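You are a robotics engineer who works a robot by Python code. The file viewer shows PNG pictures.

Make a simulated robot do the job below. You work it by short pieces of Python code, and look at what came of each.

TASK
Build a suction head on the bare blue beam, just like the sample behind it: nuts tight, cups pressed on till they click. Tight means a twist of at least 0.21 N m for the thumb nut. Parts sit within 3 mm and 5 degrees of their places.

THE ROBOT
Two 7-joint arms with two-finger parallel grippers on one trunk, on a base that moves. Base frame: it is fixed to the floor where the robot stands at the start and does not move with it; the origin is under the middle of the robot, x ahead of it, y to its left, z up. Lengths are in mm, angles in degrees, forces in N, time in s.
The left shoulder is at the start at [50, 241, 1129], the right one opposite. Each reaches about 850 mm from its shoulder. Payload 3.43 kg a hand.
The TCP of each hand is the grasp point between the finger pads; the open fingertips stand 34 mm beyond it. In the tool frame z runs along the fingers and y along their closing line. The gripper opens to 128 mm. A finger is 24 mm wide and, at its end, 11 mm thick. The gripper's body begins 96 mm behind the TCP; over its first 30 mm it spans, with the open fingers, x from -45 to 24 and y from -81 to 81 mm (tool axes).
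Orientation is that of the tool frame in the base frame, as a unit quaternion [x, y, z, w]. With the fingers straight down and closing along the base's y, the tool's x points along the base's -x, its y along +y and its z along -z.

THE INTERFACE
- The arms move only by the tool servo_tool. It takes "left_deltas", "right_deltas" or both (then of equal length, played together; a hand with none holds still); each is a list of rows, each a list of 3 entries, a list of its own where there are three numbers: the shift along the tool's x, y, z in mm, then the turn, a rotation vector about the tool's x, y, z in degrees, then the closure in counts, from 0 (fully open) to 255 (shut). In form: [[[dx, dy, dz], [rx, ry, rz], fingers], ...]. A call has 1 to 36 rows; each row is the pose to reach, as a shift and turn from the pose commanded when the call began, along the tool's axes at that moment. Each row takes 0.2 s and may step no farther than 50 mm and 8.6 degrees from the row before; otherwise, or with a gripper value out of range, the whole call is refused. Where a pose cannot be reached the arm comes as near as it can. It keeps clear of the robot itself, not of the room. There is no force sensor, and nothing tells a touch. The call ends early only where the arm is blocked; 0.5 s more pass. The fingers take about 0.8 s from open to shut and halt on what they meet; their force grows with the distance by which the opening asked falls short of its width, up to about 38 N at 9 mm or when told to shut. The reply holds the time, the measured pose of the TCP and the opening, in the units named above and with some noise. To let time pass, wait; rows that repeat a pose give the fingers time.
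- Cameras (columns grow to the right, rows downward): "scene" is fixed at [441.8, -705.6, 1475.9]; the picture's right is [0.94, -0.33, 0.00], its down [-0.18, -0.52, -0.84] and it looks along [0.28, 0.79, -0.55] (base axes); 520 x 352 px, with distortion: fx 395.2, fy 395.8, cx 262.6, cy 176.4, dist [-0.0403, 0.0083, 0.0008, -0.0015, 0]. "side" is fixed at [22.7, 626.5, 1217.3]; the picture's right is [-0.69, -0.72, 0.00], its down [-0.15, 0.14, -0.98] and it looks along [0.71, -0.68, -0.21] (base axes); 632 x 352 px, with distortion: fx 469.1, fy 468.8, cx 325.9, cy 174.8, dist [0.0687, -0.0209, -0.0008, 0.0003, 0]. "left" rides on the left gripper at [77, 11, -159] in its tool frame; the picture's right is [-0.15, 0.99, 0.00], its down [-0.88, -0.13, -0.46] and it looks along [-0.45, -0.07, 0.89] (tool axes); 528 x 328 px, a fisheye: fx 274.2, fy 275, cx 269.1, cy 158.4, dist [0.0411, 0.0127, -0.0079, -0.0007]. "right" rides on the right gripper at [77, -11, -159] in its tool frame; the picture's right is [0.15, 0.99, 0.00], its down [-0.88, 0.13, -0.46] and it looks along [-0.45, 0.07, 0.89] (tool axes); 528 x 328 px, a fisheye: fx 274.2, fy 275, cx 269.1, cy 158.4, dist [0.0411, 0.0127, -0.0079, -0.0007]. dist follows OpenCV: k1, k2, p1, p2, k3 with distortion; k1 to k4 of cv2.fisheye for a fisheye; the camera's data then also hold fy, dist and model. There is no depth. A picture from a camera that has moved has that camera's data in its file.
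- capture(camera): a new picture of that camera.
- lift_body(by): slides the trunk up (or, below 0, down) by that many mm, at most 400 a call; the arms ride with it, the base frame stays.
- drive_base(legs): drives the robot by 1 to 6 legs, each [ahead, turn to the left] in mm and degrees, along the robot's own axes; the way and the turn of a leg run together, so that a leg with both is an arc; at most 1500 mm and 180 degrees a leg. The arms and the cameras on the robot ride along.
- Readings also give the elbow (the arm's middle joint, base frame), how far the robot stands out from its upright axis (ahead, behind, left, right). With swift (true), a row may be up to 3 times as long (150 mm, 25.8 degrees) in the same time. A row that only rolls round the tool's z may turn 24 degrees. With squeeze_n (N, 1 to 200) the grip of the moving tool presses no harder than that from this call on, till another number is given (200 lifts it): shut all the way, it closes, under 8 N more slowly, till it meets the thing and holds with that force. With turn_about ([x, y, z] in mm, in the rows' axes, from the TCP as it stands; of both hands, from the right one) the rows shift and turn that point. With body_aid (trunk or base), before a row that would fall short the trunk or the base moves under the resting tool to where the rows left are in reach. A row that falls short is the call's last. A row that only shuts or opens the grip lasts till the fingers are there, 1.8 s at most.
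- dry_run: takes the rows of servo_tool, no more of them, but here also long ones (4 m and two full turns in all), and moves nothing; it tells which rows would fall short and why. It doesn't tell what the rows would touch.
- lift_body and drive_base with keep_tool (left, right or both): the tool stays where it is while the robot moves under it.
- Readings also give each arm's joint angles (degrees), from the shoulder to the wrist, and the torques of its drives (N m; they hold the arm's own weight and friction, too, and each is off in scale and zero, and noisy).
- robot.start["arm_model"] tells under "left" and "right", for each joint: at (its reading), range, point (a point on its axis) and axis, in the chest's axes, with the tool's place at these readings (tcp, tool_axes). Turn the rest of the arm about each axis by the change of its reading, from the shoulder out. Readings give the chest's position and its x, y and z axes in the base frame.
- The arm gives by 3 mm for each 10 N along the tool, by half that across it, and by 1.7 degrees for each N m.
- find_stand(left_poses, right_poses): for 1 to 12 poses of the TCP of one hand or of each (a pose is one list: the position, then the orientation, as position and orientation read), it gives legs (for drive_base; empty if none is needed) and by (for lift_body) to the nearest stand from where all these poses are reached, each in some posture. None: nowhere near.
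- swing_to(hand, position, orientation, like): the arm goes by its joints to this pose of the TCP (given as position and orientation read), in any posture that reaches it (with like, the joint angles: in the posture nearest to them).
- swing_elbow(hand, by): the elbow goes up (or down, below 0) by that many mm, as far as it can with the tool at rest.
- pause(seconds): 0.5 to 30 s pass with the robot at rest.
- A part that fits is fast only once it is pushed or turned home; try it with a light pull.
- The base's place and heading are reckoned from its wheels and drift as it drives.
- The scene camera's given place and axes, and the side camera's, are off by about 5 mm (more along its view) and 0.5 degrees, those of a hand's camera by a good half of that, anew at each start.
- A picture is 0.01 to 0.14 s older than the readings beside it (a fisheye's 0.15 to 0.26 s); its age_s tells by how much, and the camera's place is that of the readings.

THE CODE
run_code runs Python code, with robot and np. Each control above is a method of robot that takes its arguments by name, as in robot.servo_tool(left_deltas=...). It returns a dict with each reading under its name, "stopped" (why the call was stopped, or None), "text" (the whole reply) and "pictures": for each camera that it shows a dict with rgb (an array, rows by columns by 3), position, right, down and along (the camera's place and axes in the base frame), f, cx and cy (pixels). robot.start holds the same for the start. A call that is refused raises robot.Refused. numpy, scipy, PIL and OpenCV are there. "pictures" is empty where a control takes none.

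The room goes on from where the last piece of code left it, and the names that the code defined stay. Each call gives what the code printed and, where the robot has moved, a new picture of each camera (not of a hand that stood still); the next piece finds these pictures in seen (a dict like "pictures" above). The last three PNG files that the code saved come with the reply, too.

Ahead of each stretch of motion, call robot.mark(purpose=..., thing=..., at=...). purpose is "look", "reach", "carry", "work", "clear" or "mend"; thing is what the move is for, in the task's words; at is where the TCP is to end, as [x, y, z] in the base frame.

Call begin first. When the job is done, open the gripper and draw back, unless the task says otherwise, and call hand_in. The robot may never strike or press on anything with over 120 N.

Request:
begin()

```text
The code runs in /workdir/runs/start0.
time_s: 0.0
left_position: [363.6, 80.6, 1192.0]
left_orientation: [0.001, 1.0, 0.0, 0.0]
left_grip_width: 128.1
left_joint angles: [122.5, 22.1, -74.7, 89.1, 122.9, -115.2, 78.8]
left_joint torques: [10.45, -0.21, 5.3, -2.11, 0.04, -0.04, 0.04]
left_elbow: [297.3, 340.8, 1290.8]
right_position: [339.2, -156.3, 1191.9]
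right_orientation: [0.0, 1.0, 0.0, 0.001]
right_grip_width: 127.8
right_joint angles: [126.7, 36.5, -78.0, 99.8, 128.3, -115.2, 75.5]
right_joint torques: [9.43, -1.09, 4.87, -2.92, -0.12, -0.09, 0.02]
right_elbow: [255.4, -408.8, 1289.2]
trunk travel left (down, up): [-300.0, 101.0]
robot x, y, heading: [5.2, 2.8, -0.1]
stands out: [409.0, 280.0, 406.0, 476.0]
chest position: [-0.3, -0.9, 1128.9]
chest axes: [[1.0, 0.0, 0.0], [0.0, 1.0, 0.0], [0.0, 0.0, 1.0]]
at 0 s; pictures: scene, right, left, side
```

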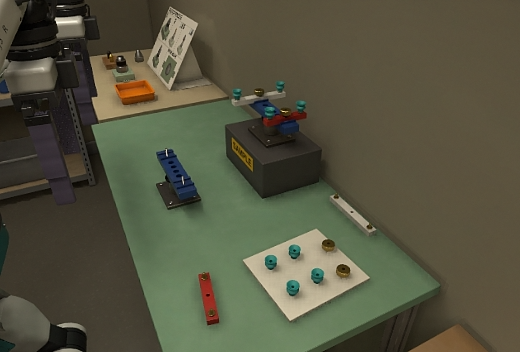

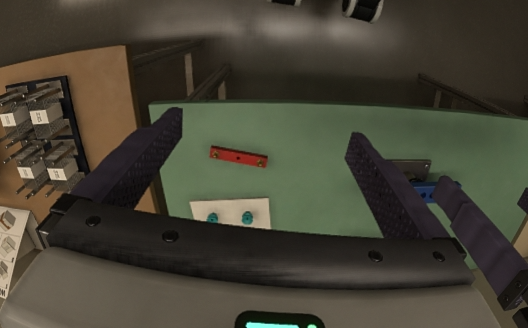

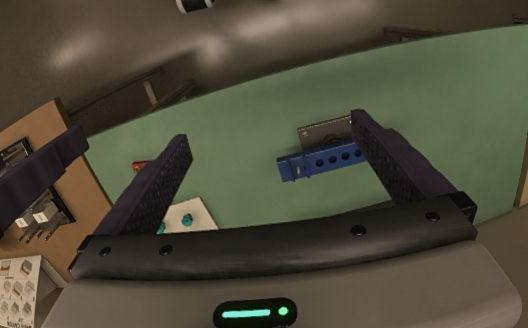

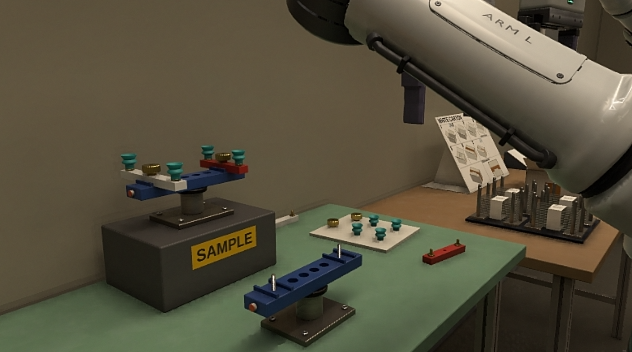

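```python
import cv2, json
from PIL import Image
print(robot.start.keys())
P=robot.start['pictures']
for k,v in P.items():
    print(k,{a:(b if a!='rgb' else b.shape) for a,b in v.items()})
print(robot.start['arm_model'])
def crop(pic,box,s,name):
    im=pic['rgb'] if isinstance(pic,dict) else pic
    x0,y0,x1,y1=box
    c=cv2.resize(im[y0:y1,x0:x1],None,fx=s,fy=s,interpolation=cv2.INTER_CUBIC)
    Image.fromarray(c).save(name)
crop(P['scene'],(210,70,340,210),7,'a.png')
crop(P['side'],(90,130,300,320),5,'b.png')
crop(P['side'],(230,190,480,352),5,'c.png')
```

```text
dict_keys(['stopped', 'text', 'time_s', 'left_position', 'left_orientation', 'left_grip_width', 'left_joint angles', 'left_joint torques', 'left_elbow', 'right_position', 'right_orientation', 'right_grip_width', 'right_joint angles', 'right_joint torques', 'right_elbow', 'trunk travel left (down, up)', 'robot x, y, heading', 'stands out', 'chest position', 'chest axes', 'pictures', 'arm_model'])
scene {'position': array([ 441.8, -705.6, 1475.9]), 'right': array([ 0.9428, -0.3334,  0.    ]), 'down': array([-0.1826, -0.5164, -0.8366]), 'along': array([ 0.2789,  0.7888, -0.5477]), 'f': 395.2, 'cx': 262.6, 'cy': 176.4, 'fy': 395.8, 'dist': array([-0.0403,  0.0083,  0.0008, -0.0015,  0.    ]), 'model': 'radial', 'age_s': 0.069, 'rgb': (352, 520, 3)}
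right {'position': array([ 260.8, -167.6, 1348.5]), 'right': array([-1.451e-01,  9.895e-01,  1.000e-04]), 'down': array([0.8807, 0.129 , 0.4556]), 'along': array([ 0.4508,  0.0662, -0.8902]), 'f': 274.2, 'cx': 269.1, 'cy': 158.4, 'fy': 275.0, 'dist': array([ 0.0411,  0.0127, -0.0079, -0.0007]), 'model': 'fisheye', 'age_s': 0.212, 'rgb': (328, 528, 3)}
left {'position': array([ 285.6,   90.7, 1352.7]), 'right': array([ 0.1464,  0.9892, -0.0016]), 'down': array([ 0.8805, -0.1296,  0.4561]), 'along': array([ 0.451 , -0.0681, -0.89  ]), 'f': 274.2, 'cx': 269.1, 'cy': 158.4, 'fy': 275.0, 'dist': array([ 0.0411,  0.0127, -0.0079, -0.0007]), 'model': 'fisheye', 'age_s': 0.249, 'rgb': (328, 528, 3)}
side {'position': array([  22.7,  626.5, 1217.3]), 'right': array([-0.6921, -0.7218,  0.    ]), 'down': array([-0.1488,  0.1426, -0.9785]), 'along': array([ 0.7063, -0.6772, -0.2061]), 'f': 469.1, 'cx': 325.9, 'cy': 174.8, 'fy': 468.8, 'dist': array([ 0.0687, -0.0209, -0.0008,  0.0003,  0.    ]), 'model': 'radial', 'age_s': 0.096, 'rgb': (352, 632, 3)}
{'left': {'at': [122.5, 22.05, -74.66, 89.08, 122.88, -115.17, 78.84], 'range': [[-66.0, 170.0], [-23.0, 147.0], [-147.0, 147.0], [2.0, 144.0], [-164.0, 164.0], [-115.0, 115.0], [-172.0, 172.0]], 'point': [[50.0, 176.8, 0.0], [50.0, 241.2, 0.0], [122.7, 276.1, 46.3], [295.6, 339.7, 162.7], [328.0, 262.2, 213.4], [363.9, 81.2, 300.2], [363.9, 81.1, 245.2]], 'axis': [[0.0, -1.0, 0.0], [-0.5372, 0.0, 0.8434], [-0.7817, -0.3755, -0.4979], [0.6019, -0.2452, -0.76], [-0.1757, 0.8877, -0.4256], [-0.981, -0.1942, 0.0001], [0.0, 0.0004, 1.0]], 'slides': [False, False, False, False, False, False, False], 'tcp': [363.9, 81.1, 64.2], 'tool_axes': [[-1.0, -0.0007, 0.0], [-0.0007, 1.0, -0.0004], [0.0, -0.0004, -1.0]]}, 'right': {'at': [126.72, 36.52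, -77.97, 99.8, 128.34, -115.17, 75.51], 'range': [[-66.0, 170.0], [-23.0, 147.0], [-147.0, 147.0], [2.0, 144.0], [-164.0, 164.0], [-115.0, 115.0], [-172.0, 172.0]], 'point': [[50.0, -176.7, 0.0], [50.0, -241.1, 0.0], [109.9, -296.5, 44.7], [256.5, -409.9, 159.3], [292.2, -334.9, 211.4], [338.6, -156.2, 298.2], [338.6, -156.2, 243.2]], 'axis': [[0.0, -1.0, 0.0], [0.5979, 0.0, -0.8016], [0.6442, -0.5951, 0.4805], [-0.6842, -0.1675, 0.7098], [0.2273, 0.8758, 0.4258], [0.968, -0.2511, -0.0002], [0.0, 0.0007, -1.0]], 'slides': [False, False, False, False, False, False, False], 'tcp': [338.6, -156.1, 62.2], 'tool_axes': [[-1.0, 0.0009, 0.0], [0.0009, 1.0, 0.0007], [0.0, 0.0007, -1.0]]}}
at 0 s; pictures: a.png, b.png, c.png
```

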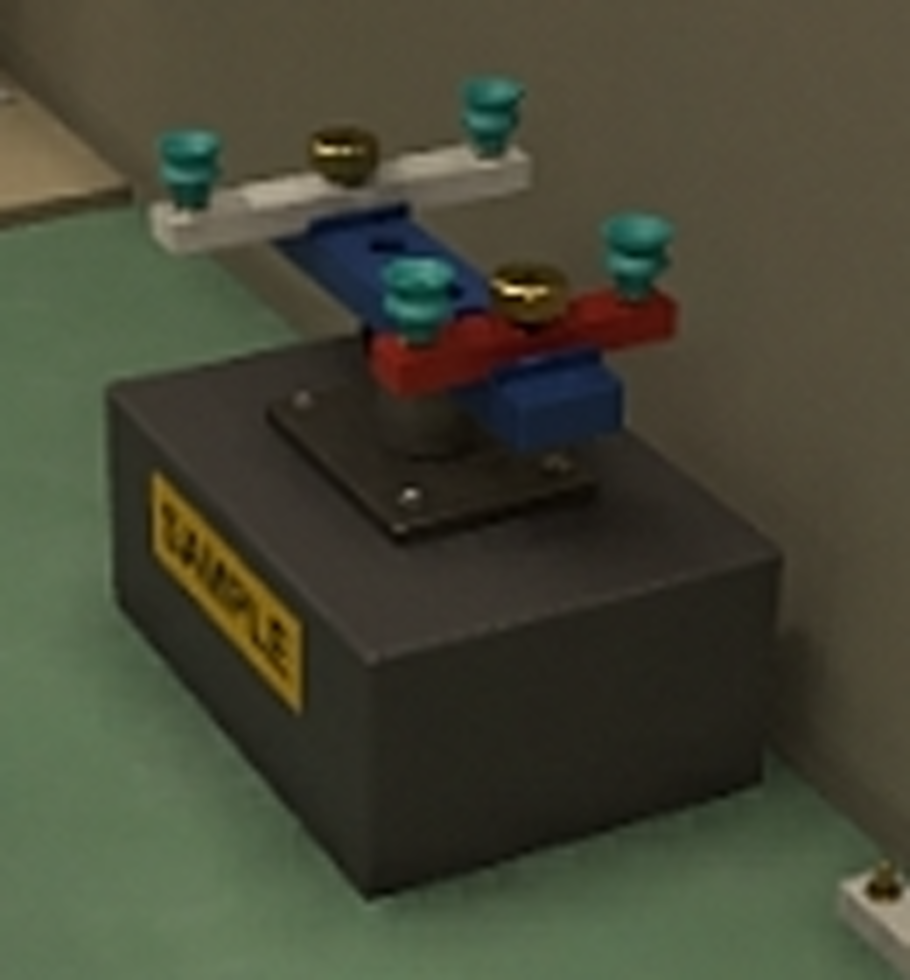

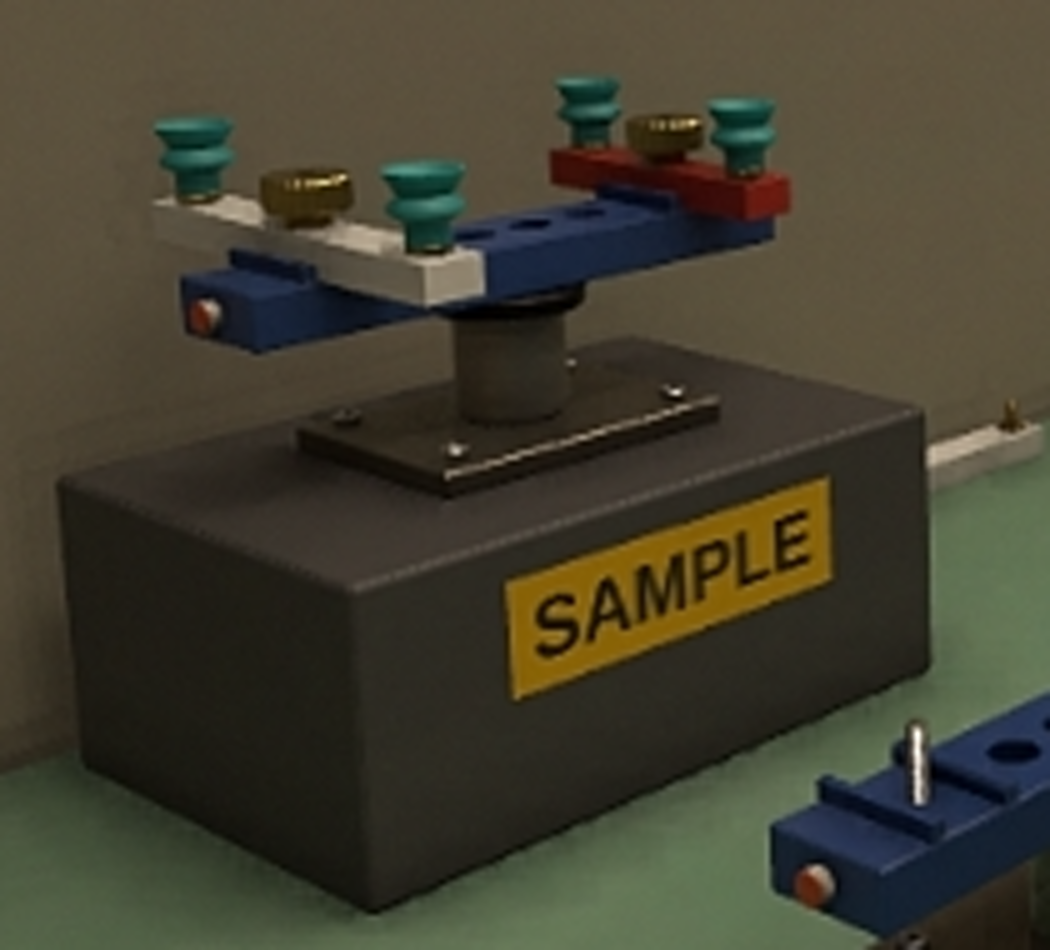

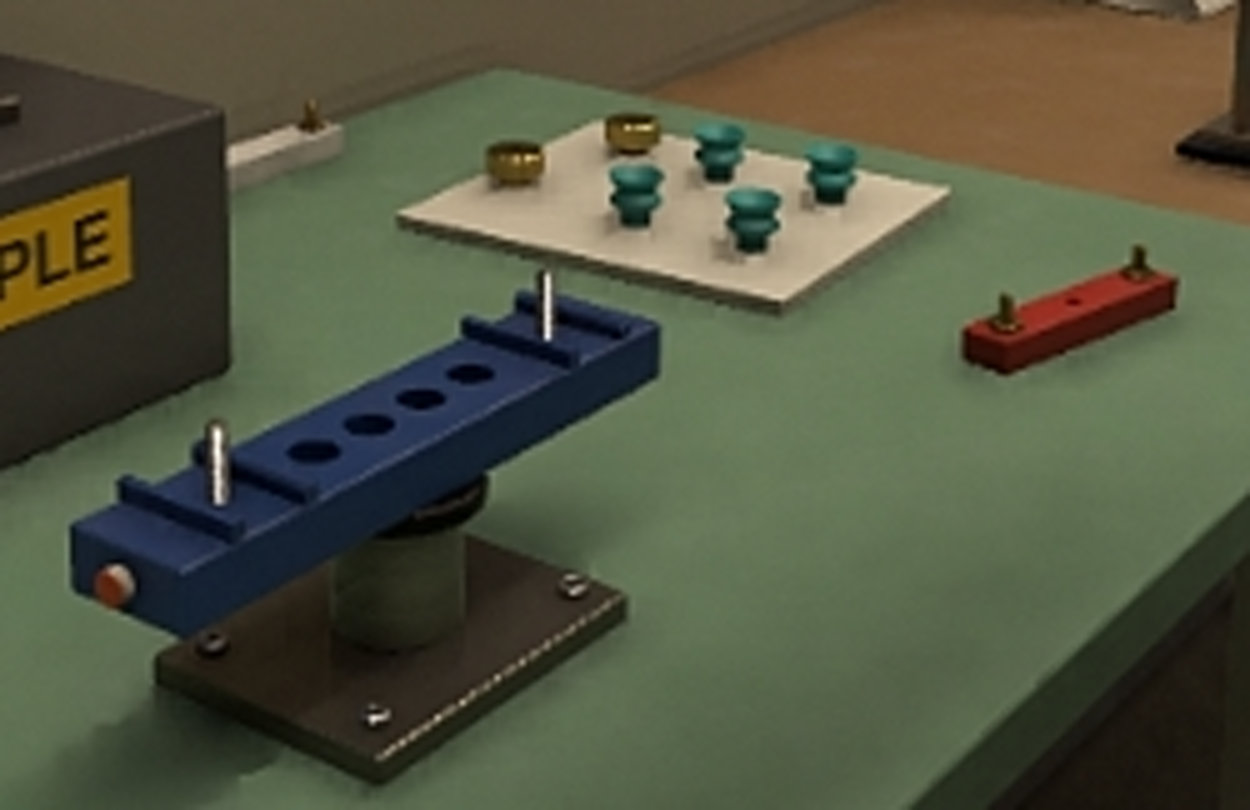

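```python
import time
def cap(cam,n=1):
    ims=[]
    for i in range(n):
        r=robot.capture(camera=cam)
        p=r['pictures'][cam]
        ims.append(p['rgb'].astype(np.float32))
    p=dict(p); p['rgbf']=np.mean(ims,0); p['rgb']=np.clip(p['rgbf']+0.5,0,255).astype(np.uint8)
    p['reading']={k:v for k,v in r.items() if k not in('pictures','text')}
    return p
t=time.time()
S0={c:cap(c,8) for c in ['scene','side','left','right']}
print(time.time()-t, S0['right']['reading'])
def crop(pic,box,s,name,gain=1.0,grid=True,marks=None):
    im=pic['rgbf'] if isinstance(pic,dict) and 'rgbf' in pic else (pic['rgb'] if isinstance(pic,dict) else pic)
    x0,y0,x1,y1=box
    c=cv2.resize(im[y0:y1,x0:x1].astype(np.float32),None,fx=s,fy=s,interpolation=cv2.INTER_CUBIC)
    c=np.clip(255*(np.clip(c,0,255)/255)**(1/gain),0,255).astype(np.uint8)
    c=np.ascontiguousarray(c)
    if grid:
        st=10 if (x1-x0)<200 else 20
        for x in range((x0//st+1)*st,x1,st):
            X=int((x-x0+0.5)*s); cv2.line(c,(X,0),(X,8),(255,255,0),1); cv2.putText(c,str(x),(X-12,20),cv2.FONT_HERSHEY_SIMPLEX,0.4,(255,255,0),1)
        for y in range((y0//st+1)*st,y1,st):
            Y=int((y-y0+0.5)*s); cv2.line(c,(0,Y),(8,Y),(255,255,0),1); cv2.putText(c,str(y),(10,Y+4),cv2.FONT_HERSHEY_SIMPLEX,0.4,(255,255,0),1)
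    if marks is not None:
        for m in marks:
            X=int(round((m[0]-x0+0.5)*s)); Y=int(round((m[1]-y0+0.5)*s))
            cv2.drawMarker(c,(X,Y),(255,0,255),cv2.MARKER_CROSS,9,1)
    if name: Image.fromarray(c).save(name)
    return c
crop(S0['scene'],(140,135,240,335),6,'a.png',1.3)
crop(S0['scene'],(235,185,385,325),7,'b.png',1.3)
crop(S0['right'],(180,130,300,240),8,'c.png',1.3)
```

```text
28.194090843200684 {'stopped': None, 'taken': ''}
at 0 s; pictures: a.png, b.png, c.png
```

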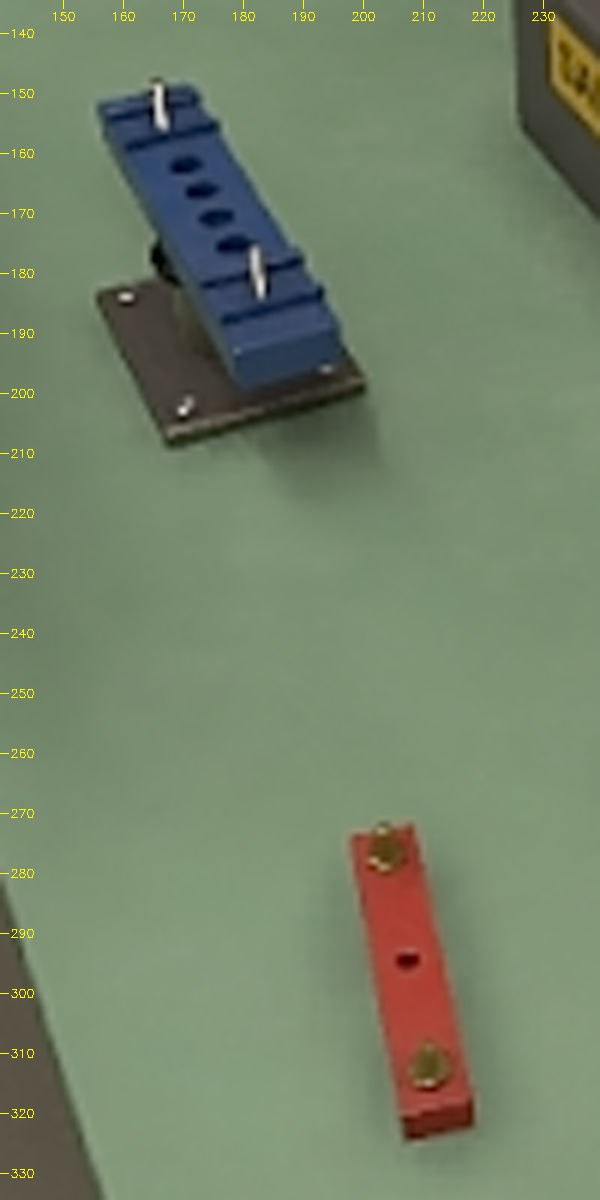

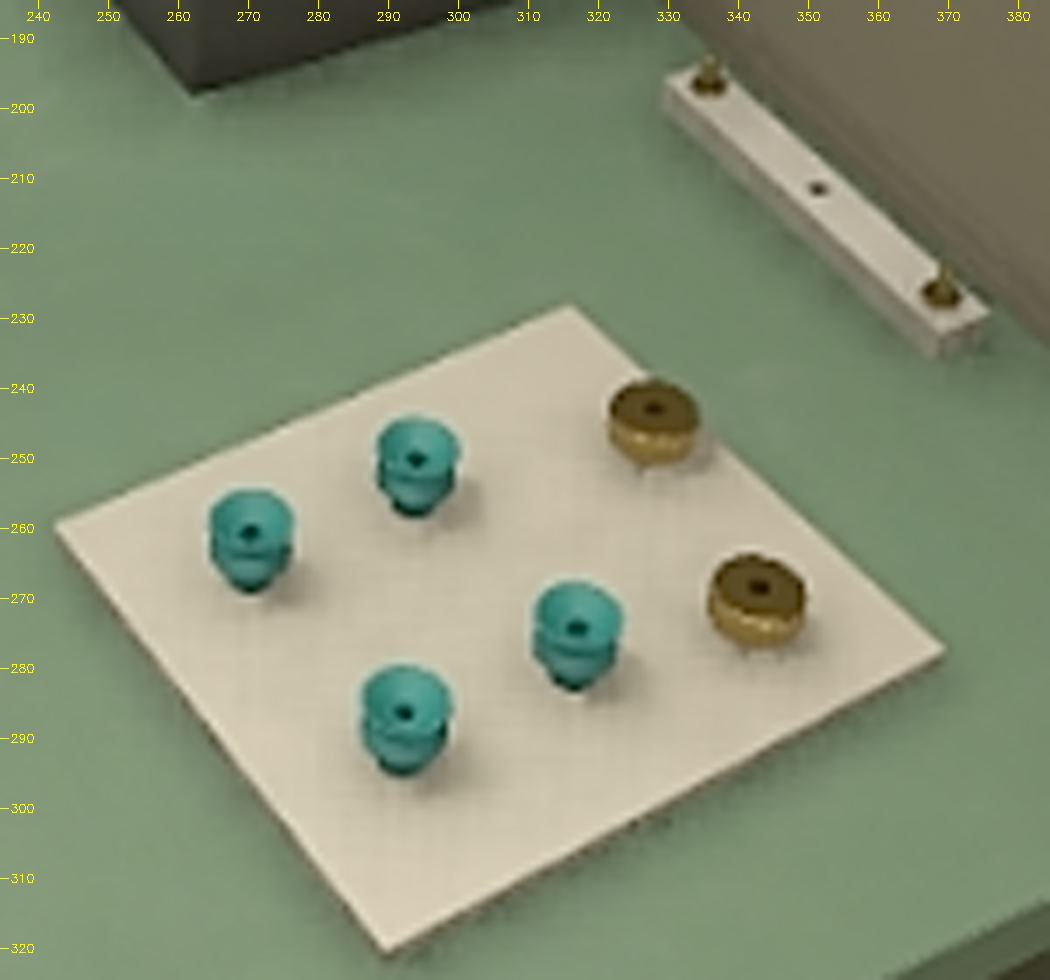

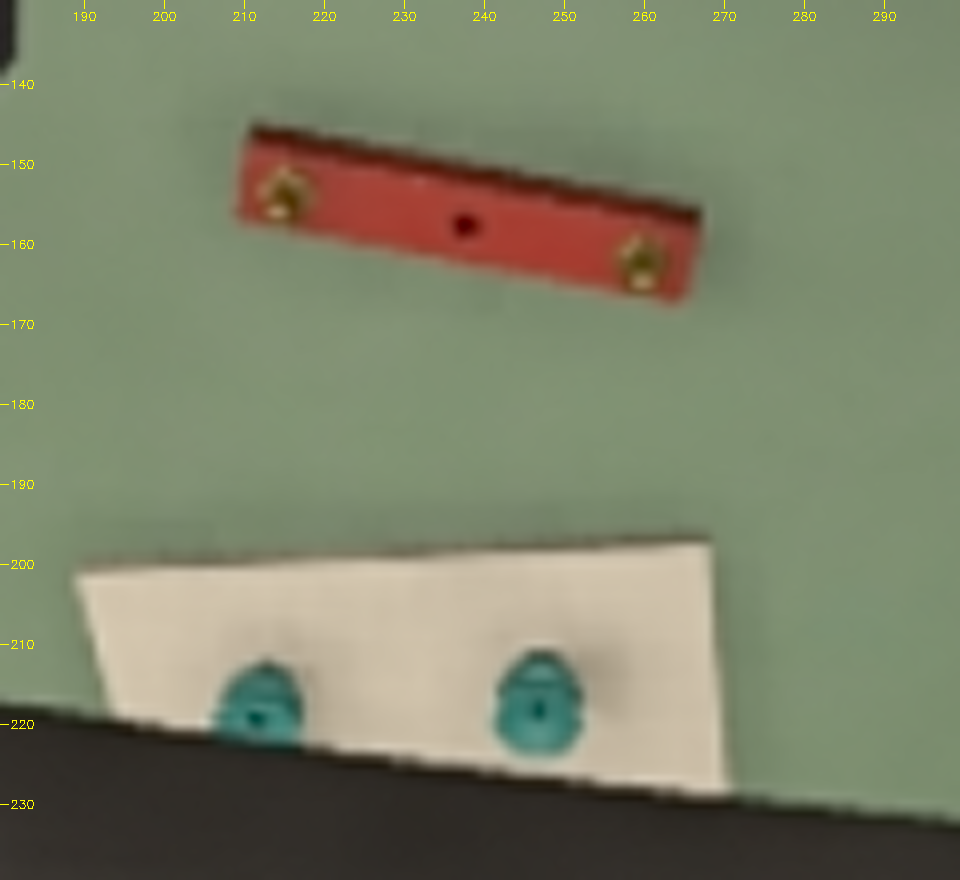

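```python
crop(S0['side'],(235,230,375,350),8,'a.png',1.3)
crop(S0['side'],(270,195,475,275),6,'b.png',1.3)
crop(S0['left'],(265,105,385,195),9,'c.png',1.3)
```

```text
at 0 s; pictures: a.png, b.png, c.png
```

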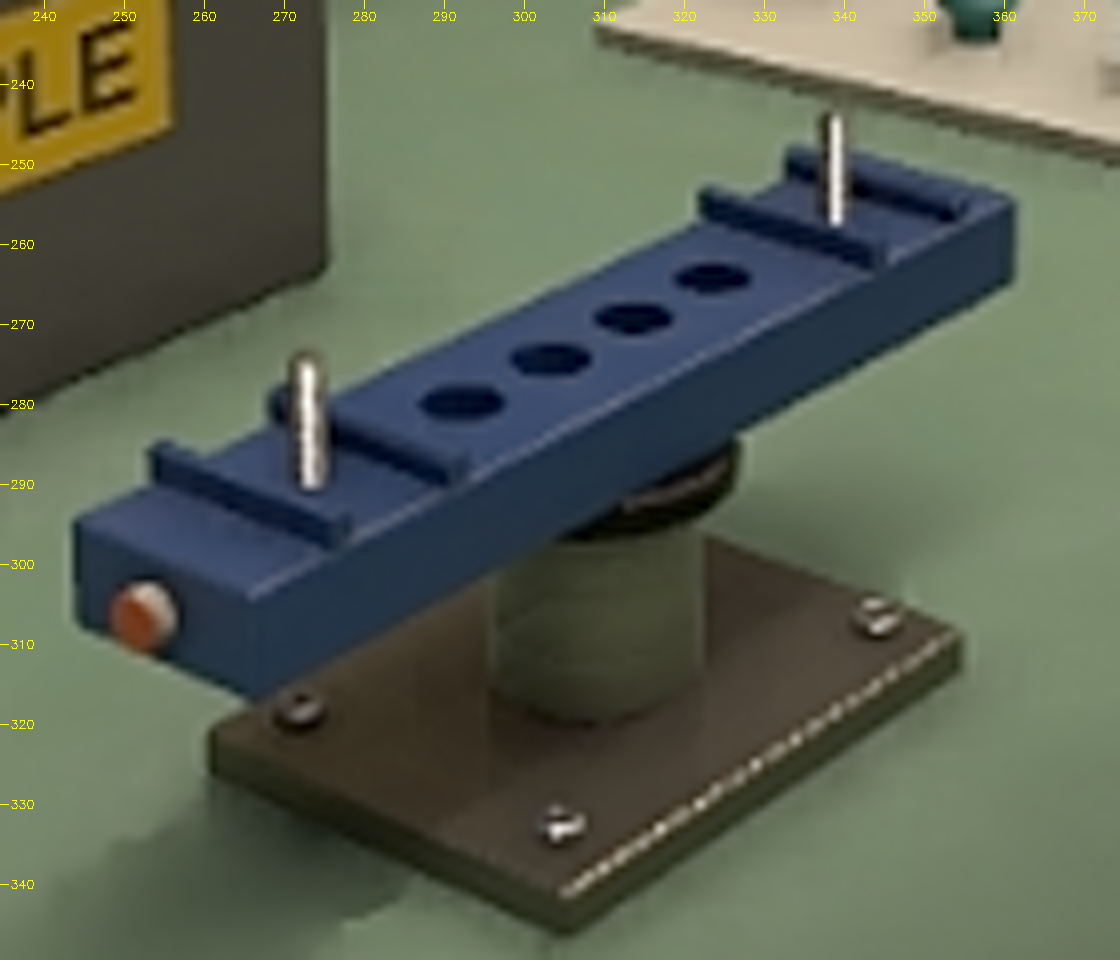

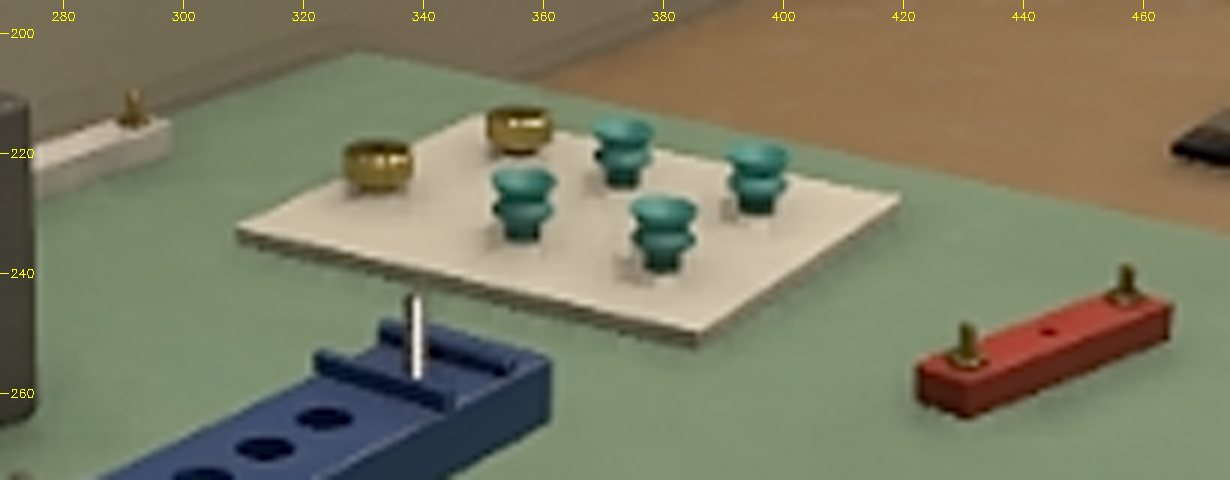

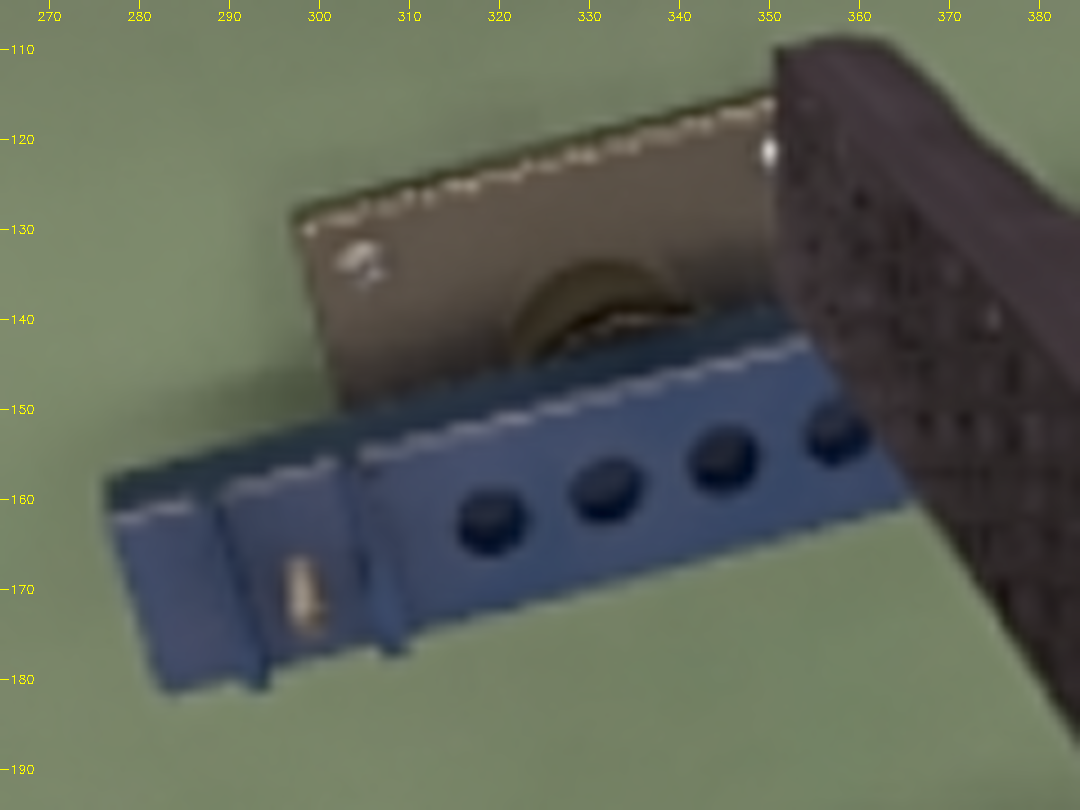

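```python
from scipy.spatial.transform import Rotation as Rot
from scipy.optimize import least_squares
np.set_printoptions(precision=2,suppress=True,linewidth=160)
def camR(p):
    R=np.array([p['right'],p['down'],p['along']],float)
    u,s,vt=np.linalg.svd(R); return u@vt
def projc(p,Xc):
    Xc=np.atleast_2d(Xc); d=p['dist']
    if p['model']=='fisheye':
        r=np.hypot(Xc[:,0],Xc[:,1])+1e-12; th=np.arctan2(r,Xc[:,2])
        td=th*(1+d[0]*th**2+d[1]*th**4+d[2]*th**6+d[3]*th**8)
        x=td*Xc[:,0]/r; y=td*Xc[:,1]/r
    else:
        a=Xc[:,0]/Xc[:,2]; b=Xc[:,1]/Xc[:,2]; r2=a*a+b*b
        k=1+d[0]*r2+d[1]*r2**2+d[4]*r2**3
        x=a*k+2*d[2]*a*b+d[3]*(r2+2*a*a); y=b*k+d[2]*(r2+2*b*b)+2*d[3]*a*b
    return np.stack([p['f']*x+p['cx'],p['fy']*y+p['cy']],1)
def proj(p,X):
    X=np.atleast_2d(np.array(X,float))
    return projc(p,(X-p['position'])@camR(p).T)
def rayc(p,uv):
    K=np.array([[p['f'],0,p['cx']],[0,p['fy'],p['cy']],[0,0,1]])
    pt=np.array(uv,float).reshape(-1,1,2)
    if p['model']=='fisheye': n=cv2.fisheye.undistortPoints(pt,K,np.array(p['dist'],float))
    else: n=cv2.undistortPoints(pt,K,np.array(p['dist'],float))
    n=n.reshape(-1,2); v=np.c_[n,np.ones(len(n))]
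    return v/np.linalg.norm(v,axis=1,keepdims=True)
def ray(p,uv): return rayc(p,uv)@camR(p)
def onz(p,uv,z):
    v=ray(p,uv); t=(z-p['position'][2])/v[:,2]
    X=p['position']+v*t[:,None]
    return X[0] if np.ndim(uv)==1 else X
def tri(obs):
    A=np.zeros((3,3)); b=np.zeros(3)
    for p,uv in obs:
        v=ray(p,uv)[0]; M=np.eye(3)-np.outer(v,v); A+=M; b+=M@p['position']
    X=np.linalg.solve(A,b)
    return X,[ (proj(p,X)[0]-np.array(uv)).round(1).tolist() for p,uv in obs]
def c2p(X,Y,box,s): return (X/s-0.5+box[0],Y/s-0.5+box[1])
sA=lambda X,Y:c2p(X,Y,(140,135),6); sB=lambda X,Y:c2p(X,Y,(235,185),7); rC=lambda X,Y:c2p(X,Y,(180,130),8)
dA=lambda X,Y:c2p(X,Y,(235,230),8); dB=lambda X,Y:c2p(X,Y,(270,195),6); lC=lambda X,Y:c2p(X,Y,(265,105),9)
OBS={
'studL_top':dict(scene=sA(157,80),side=dA(306,354)),
'studL_bot':dict(scene=sA(163,128),side=dA(312,486)),
'studR_top':dict(scene=sA(255,246),side=dA(834,114),left=lC(309,630)),
'studR_bot':dict(scene=sA(261,296),side=dA(837,224),left=lC(299,566)),
'h1':dict(scene=sA(186,165),side=dA(462,402),left=lC(838,433)),
'h2':dict(scene=sA(202,190),side=dA(550,358),left=lC(724,459)),
'h3':dict(scene=sA(217,217),side=dA(633,317),left=lC(607,490)),
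'h4':dict(scene=sA(233,244),side=dA(712,277),left=lC(492,522)),
'redhole':dict(scene=sA(407,961),side=dB(1048,331),right=rC(466,225)),
'matNL':dict(scene=sB(54,525),side=dB(698,333),right=rC(711,543)),
'matNR':dict(scene=sB(386,950),side=dB(900,197),right=rC(74,575)),
'matFL':dict(scene=sB(570,305),side=dB(236,229)),
'cup1':dict(scene=sB(252,516),side=dB(664,206),right=rC(539,720)),
'cup2':dict(scene=sB(406,696),side=dB(758,152)),
'cup3':dict(scene=sB(418,443),side=dB(524,177)),
'cup4':dict(scene=sB(578,611),side=dB(623,127)),
'nut1':dict(scene=sB(654,408),side=dB(378,149)),
'nut2':dict(scene=sB(759,587),side=dB(519,114)),
'redbarbL':dict(scene=sA(384,830),side=dB(967,325)),
'redbarbR':dict(scene=sA(427,1046),side=dB(1127,266)),
'whitebarbR':dict(scene=sB(946,266),side=dB(135,92)),
'screwNR':dict(scene=sA(184,408),side=dA(877,617),left=lC(360,263)),
'screwNL':dict(scene=sA(126,297),side=dA(562,824)),
'beamNR':dict(scene=sA(237,352),side=dA(1015,203),left=lC(110,519)),
'beamNL':dict(scene=sA(98,104),side=dA(250,598)),
}
PT={}
for k,o in OBS.items():
    X,e=tri([(S0[c],uv) for c,uv in o.items()]); PT[k]=X; print(k,X,e)
```

```text
studL_top [505.74 264.64 954.32] [[-0.2, 0.4], [-0.6, -0.7]]
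studL_bot [505.3  264.09 929.98] [[-0.2, 0.3], [-0.4, -0.5]]
studR_top [526.14 110.14 953.55] [[0.9, 1.1], [2.2, -1.3], [2.8, 0.0]]
studR_bot [525.64 110.03 929.8 ] [[0.7, 0.9], [2.0, -1.1], [2.4, 0.1]]
h1 [511.91 220.09 930.68] [[0.8, 1.3], [2.3, -1.4], [3.0, 0.1]]
h2 [514.84 196.54 930.81] [[0.6, 1.4], [2.3, -1.3], [3.0, 0.5]]
h3 [517.86 172.73 930.9 ] [[0.7, 1.3], [2.3, -1.2], [2.9, 0.3]]
h4 [520.95 149.2  931.3 ] [[0.8, 1.2], [2.2, -1.2], [2.8, 0.1]]
redhole [ 514.18 -188.92  866.33] [[1.4, 0.9], [2.4, -0.2], [2.2, 1.1]]
matNL [ 606.66 -114.02  858.44] [[1.0, 1.0], [2.1, 0.3], [2.0, 1.5]]
matNR [ 644.73 -290.21  859.22] [[1.6, 0.4], [2.4, 0.2], [2.0, 1.1]]
matFL [803.12 -68.1  858.07] [[0.3, -0.6], [0.5, 0.5]]
cup1 [ 656.09 -154.42  883.45] [[0.9, 1.2], [2.1, 0.4], [2.1, 1.8]]
cup2 [ 673.63 -228.35  883.75] [[0.7, -1.0], [0.8, 0.6]]
cup3 [ 715.65 -137.72  884.13] [[0.4, -0.6], [0.5, 0.5]]
cup4 [ 732.42 -215.8   883.63] [[0.6, -0.9], [0.7, 0.6]]
nut1 [ 796.65 -139.83  876.03] [[0.5, -0.9], [0.6, 0.7]]
nut2 [ 791.15 -218.17  875.53] [[0.6, -1.1], [0.7, 0.7]]
redbarbL [ 517.37 -138.73  879.24] [[0.7, -0.7], [0.9, 0.5]]
redbarbR [ 511.44 -229.04  878.97] [[1.1, -1.1], [1.2, 0.6]]
whitebarbR [ 919.14 -114.23  879.48] [[0.4, -0.8], [0.5, 0.6]]
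screwNR [490.32 133.34 865.34] [[1.0, 0.8], [2.5, -1.1], [2.5, -0.1]]
screwNL [476.25 232.13 865.17] [[0.1, -0.1], [0.2, 0.2]]
beamNR [509.7   74.4  929.58] [[0.7, 1.0], [1.7, -1.3], [2.3, -0.1]]
beamNL [479.8  296.1  930.28] [[-0.2, 0.3], [-0.5, -0.5]]
at 0 s; pictures: none, as the robot has not moved
```

```python
crop(S0['scene'],(222,75,322,155),11,'a.png',1.3)
crop(S0['side'],(112,138,255,232),8,'b.png',1.3)
crop(S0['scene'],(300,150,470,330),6,'c.png',1.6)
```

```text
at 0 s; pictures: a.png, b.png, c.png
```

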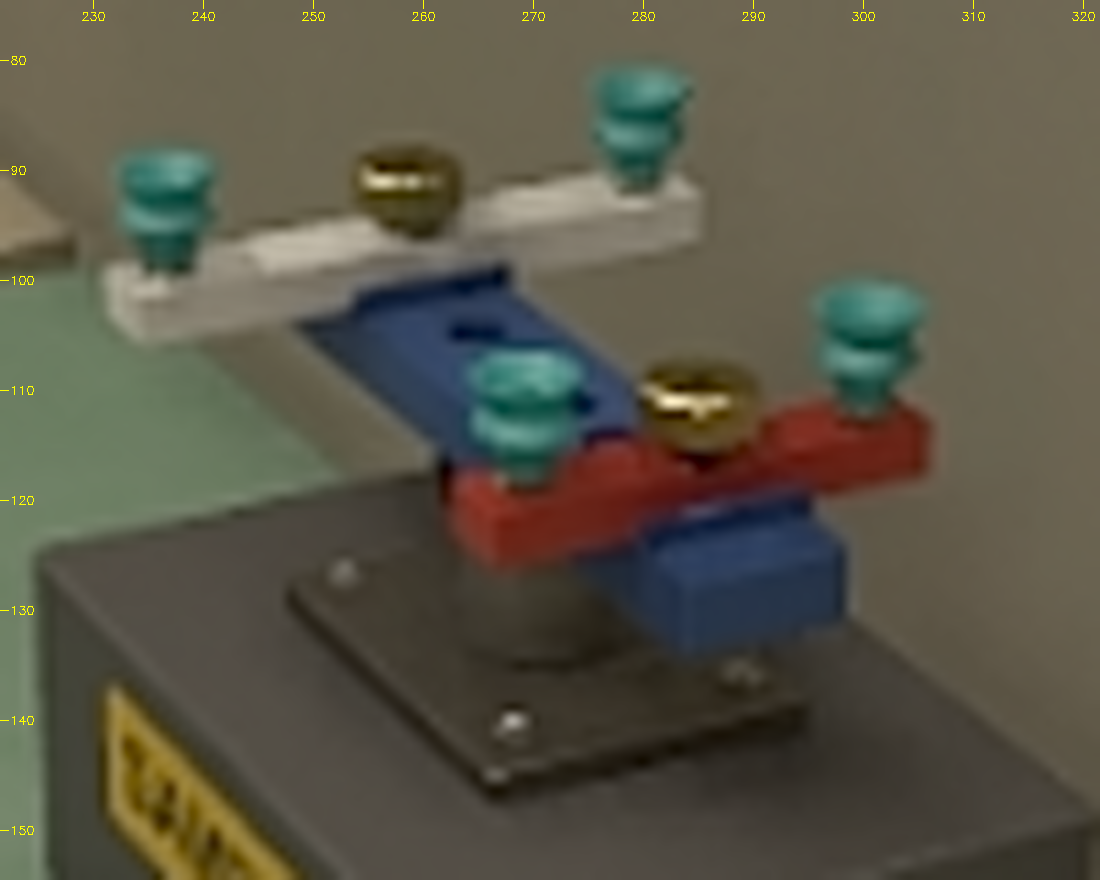

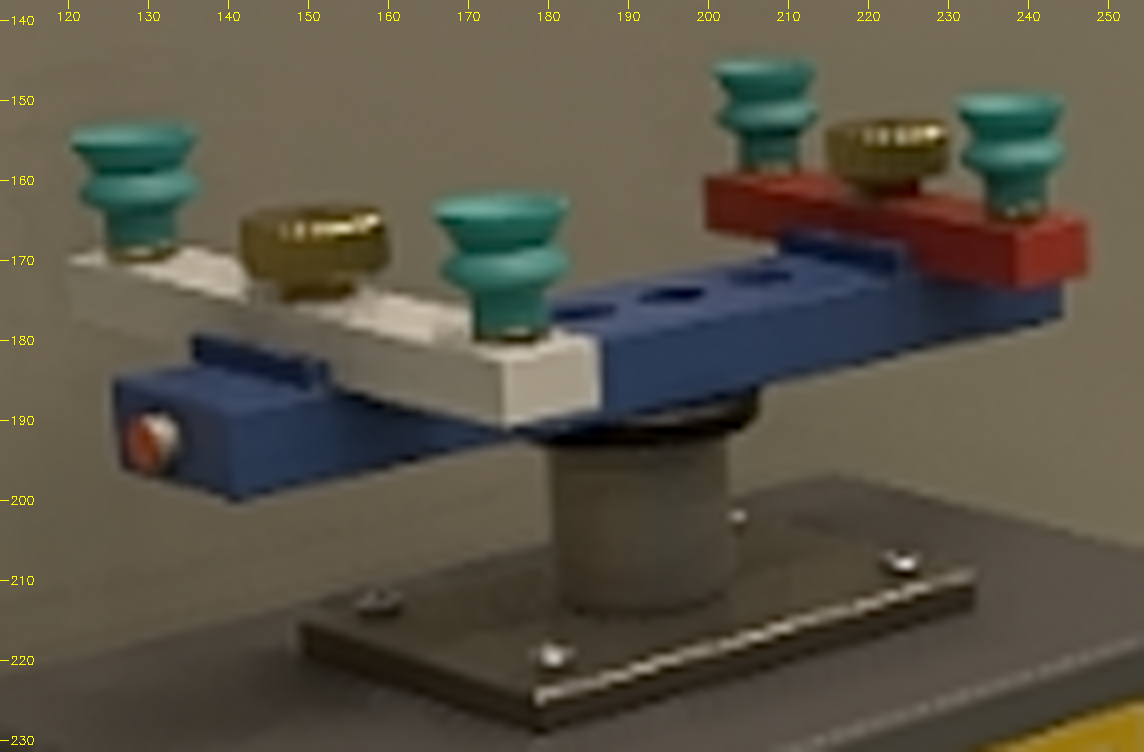

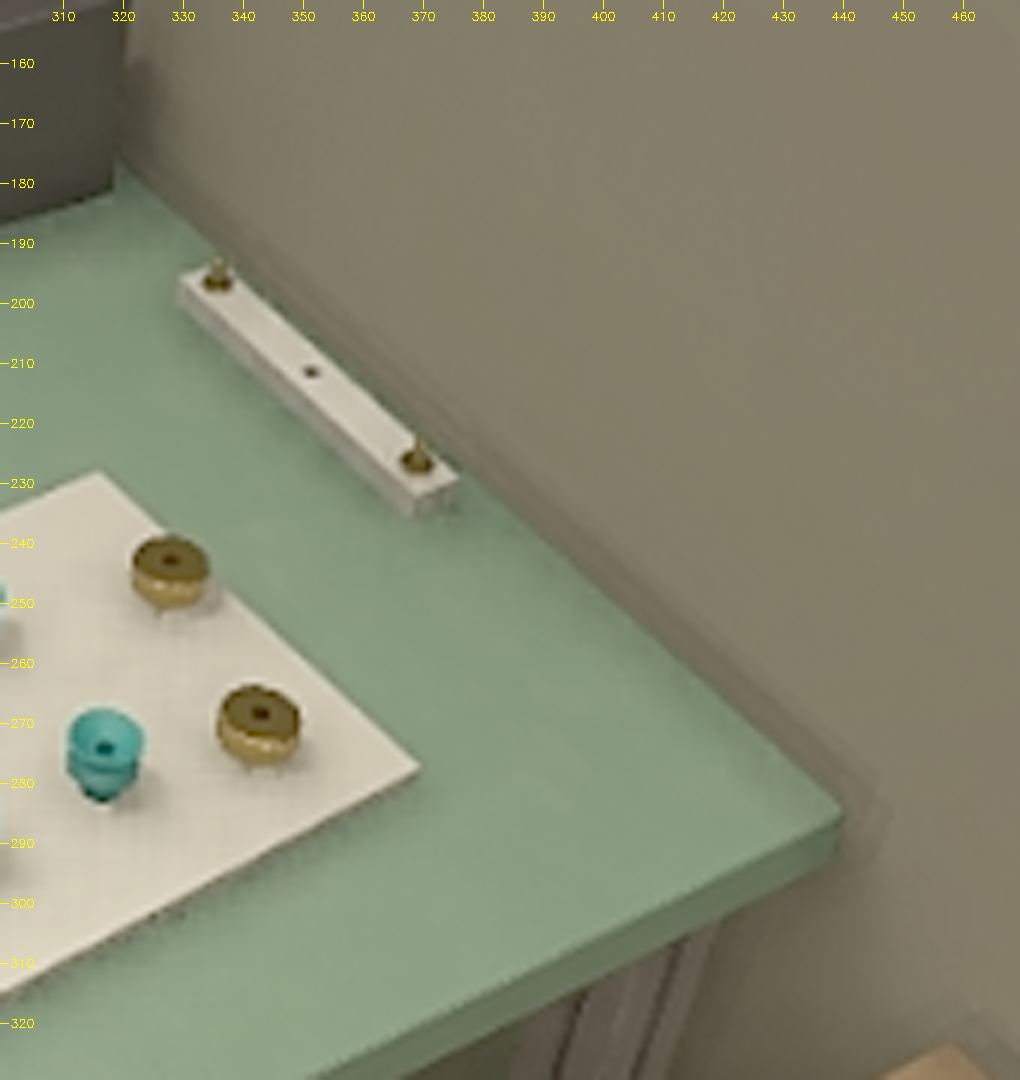

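```python
sa=lambda X,Y:c2p(X,Y,(222,75),11); da=lambda X,Y:c2p(X,Y,(112,138),8); sc=lambda X,Y:c2p(X,Y,(300,150),6)
O2={'cupWN':dict(scene=sa(166,165),side=da(502,205)),
'cupWF':dict(scene=sa(642,82),side=da(134,135)),
'cupRN':dict(scene=sa(526,370),side=da(1010,103)),
'cupRF':dict(scene=sa(871,297),side=da(764,68)),
'nutW':dict(scene=sa(408,162),side=da(314,217)),
'nutR':dict(scene=sa(700,378),side=da(888,127)),
'Wcorner':dict(scene=sa(143,305),side=da(598,340)),
'Wcorner2':dict(scene=sa(105,270),side=da(503,358)),
'Rcorner':dict(scene=sa(497,520),side=da(1087,218)),
'Rcorner2':dict(scene=sa(453,482),side=da(1015,230)),
'tabFR':dict(scene=sc(843,811),side=dB(362,52)),
'boxNR':dict(scene=c2p(372,660,(210,70),7),side=c2p(922,410,(90,130),5)),
'boxNL':dict(scene=c2p(108,385,(210,70),7),side=c2p(352,592,(90,130),5)),
}
for k,o in O2.items():
    X,e=tri([(S0[c],uv) for c,uv in o.items()]); PT[k]=X; print(k,X,e)
sc_=S0['scene']
print('table rear',onz(sc_,[sc(843,811),sc(470,480),sc(130,168)],852))
print('white',onz(sc_,[sB(818,189),sB(664,80),sB(945,333),sB(991,311),sB(710,85),sB(942,295)],866))
print('red',onz(sc_,[sA(407,961),sA(350,835),sA(414,826),sA(401,1112),sA(472,1097)],866))
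print('table front',onz(sc_,[(92,126),(160,344)],852))
print('box far',onz(sc_,[c2p(780,555,(210,70),7)],PT['boxNR'][2]))
print('shadow edge', onz(sc_,[sc(893,813),sc(580,530)],852))
# nuts/cups sizes
for nm,(a,b),P_ in [('nut1',(sB(608,415),sB(700,415)),PT['nut1']),('nut2',(sB(708,595),sB(808,595)),PT['nut2']),('cup2',(sB(360,700),sB(452,700)),PT['cup2'])]:
    q=onz(sc_,[a,b],P_[2]); print(nm,np.linalg.norm(q[0]-q[1]))
```

```text
cupWN [ 718.81  291.74 1082.49] [[-0.1, 0.4], [-0.3, -0.6]]
cupWF [ 853.23  309.44 1082.07] [[-0.1, 0.3], [-0.2, -0.5]]
cupRN [ 760.62  146.25 1081.82] [[-0.0, 0.1], [-0.1, -0.2]]
cupRF [ 850.72  158.16 1081.92] [[-0.1, 0.3], [-0.2, -0.4]]
nutW [ 785.5   300.53 1071.91] [[-0.1, 0.3], [-0.3, -0.5]]
nutR [ 805.4   151.52 1071.36] [[-0.0, 0.1], [-0.1, -0.1]]
Wcorner [ 708.11  278.26 1053.55] [[0.0, -0.1], [0.1, 0.1]]
Wcorner2 [ 704.38  300.26 1054.38] [[-0.0, 0.1], [-0.1, -0.1]]
Rcorner [ 749.38  133.21 1053.52] [[0.1, -0.3], [0.2, 0.3]]
Rcorner2 [ 746.53  154.87 1053.88] [[0.1, -0.3], [0.2, 0.4]]
tabFR [ 974.49 -305.13  848.99] [[0.7, -1.4], [0.7, 0.8]]
boxNR [724.46  92.87 959.67] [[0.1, -0.2], [0.1, 0.2]]
boxNL [691.2  336.95 960.66] [[-0.1, 0.4], [-0.5, -0.7]]
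table rear [[ 967.94 -309.66  852.  ]
 [ 943.12 -118.49  852.  ]
 [ 916.32  131.35  852.  ]]
white [[ 907.6   -50.93  866.  ]
 [ 886.46   26.26  866.  ]
 [ 908.38 -132.88  866.  ]
 [ 929.08 -128.5   866.  ]
 [ 901.25   17.65  866.  ]
 [ 917.96 -115.79  866.  ]]
red [[ 512.1  -185.66  866.  ]
 [ 505.84 -126.03  866.  ]
 [ 527.44 -129.24  866.  ]
 [ 497.44 -241.62  866.  ]
 [ 519.09 -243.48  866.  ]]
table front [[ 290.01  711.14  852.  ]
 [ 410.49 -253.52  852.  ]]
box far [[896.67 112.76 959.67]]
shadow edge [[ 983.6  -316.35  852.  ]
 [ 967.23 -158.57  852.  ]]
nut1 29.041520466010336
nut2 29.343182081346853
cup2 25.44350991145921
at 0 s; pictures: none, as the robot has not moved
```

```python
crop(S0['scene'],(0,0,260,352),3,'a.png',2.0)
crop(S0['right'],(0,0,528,328),2.3,'b.png',2.0)
crop(S0['left'],(0,0,528,328),2.3,'c.png',2.0)
for i in range(4):
    p=robot.capture(camera='right'); q=p['pictures']['right']; print(q['position'],q['right'],q['along'],q['age_s'])
print(p['text'])
print([m for m in dir(robot) if not m.startswith('_')])
```

```text
[ 260.8 -167.6 1348.5] [-0.15  0.99  0.  ] [ 0.45  0.07 -0.89] 0.212
[ 260.8 -167.6 1348.5] [-0.15  0.99  0.  ] [ 0.45  0.07 -0.89] 0.212
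[ 260.8 -167.6 1348.5] [-0.15  0.99  0.  ] [ 0.45  0.07 -0.89] 0.212
[ 260.8 -167.6 1348.5] [-0.15  0.99  0.  ] [ 0.45  0.07 -0.89] 0.212
taken
['Refused', 'start']
at 0 s; pictures: a.png, b.png, c.png
```

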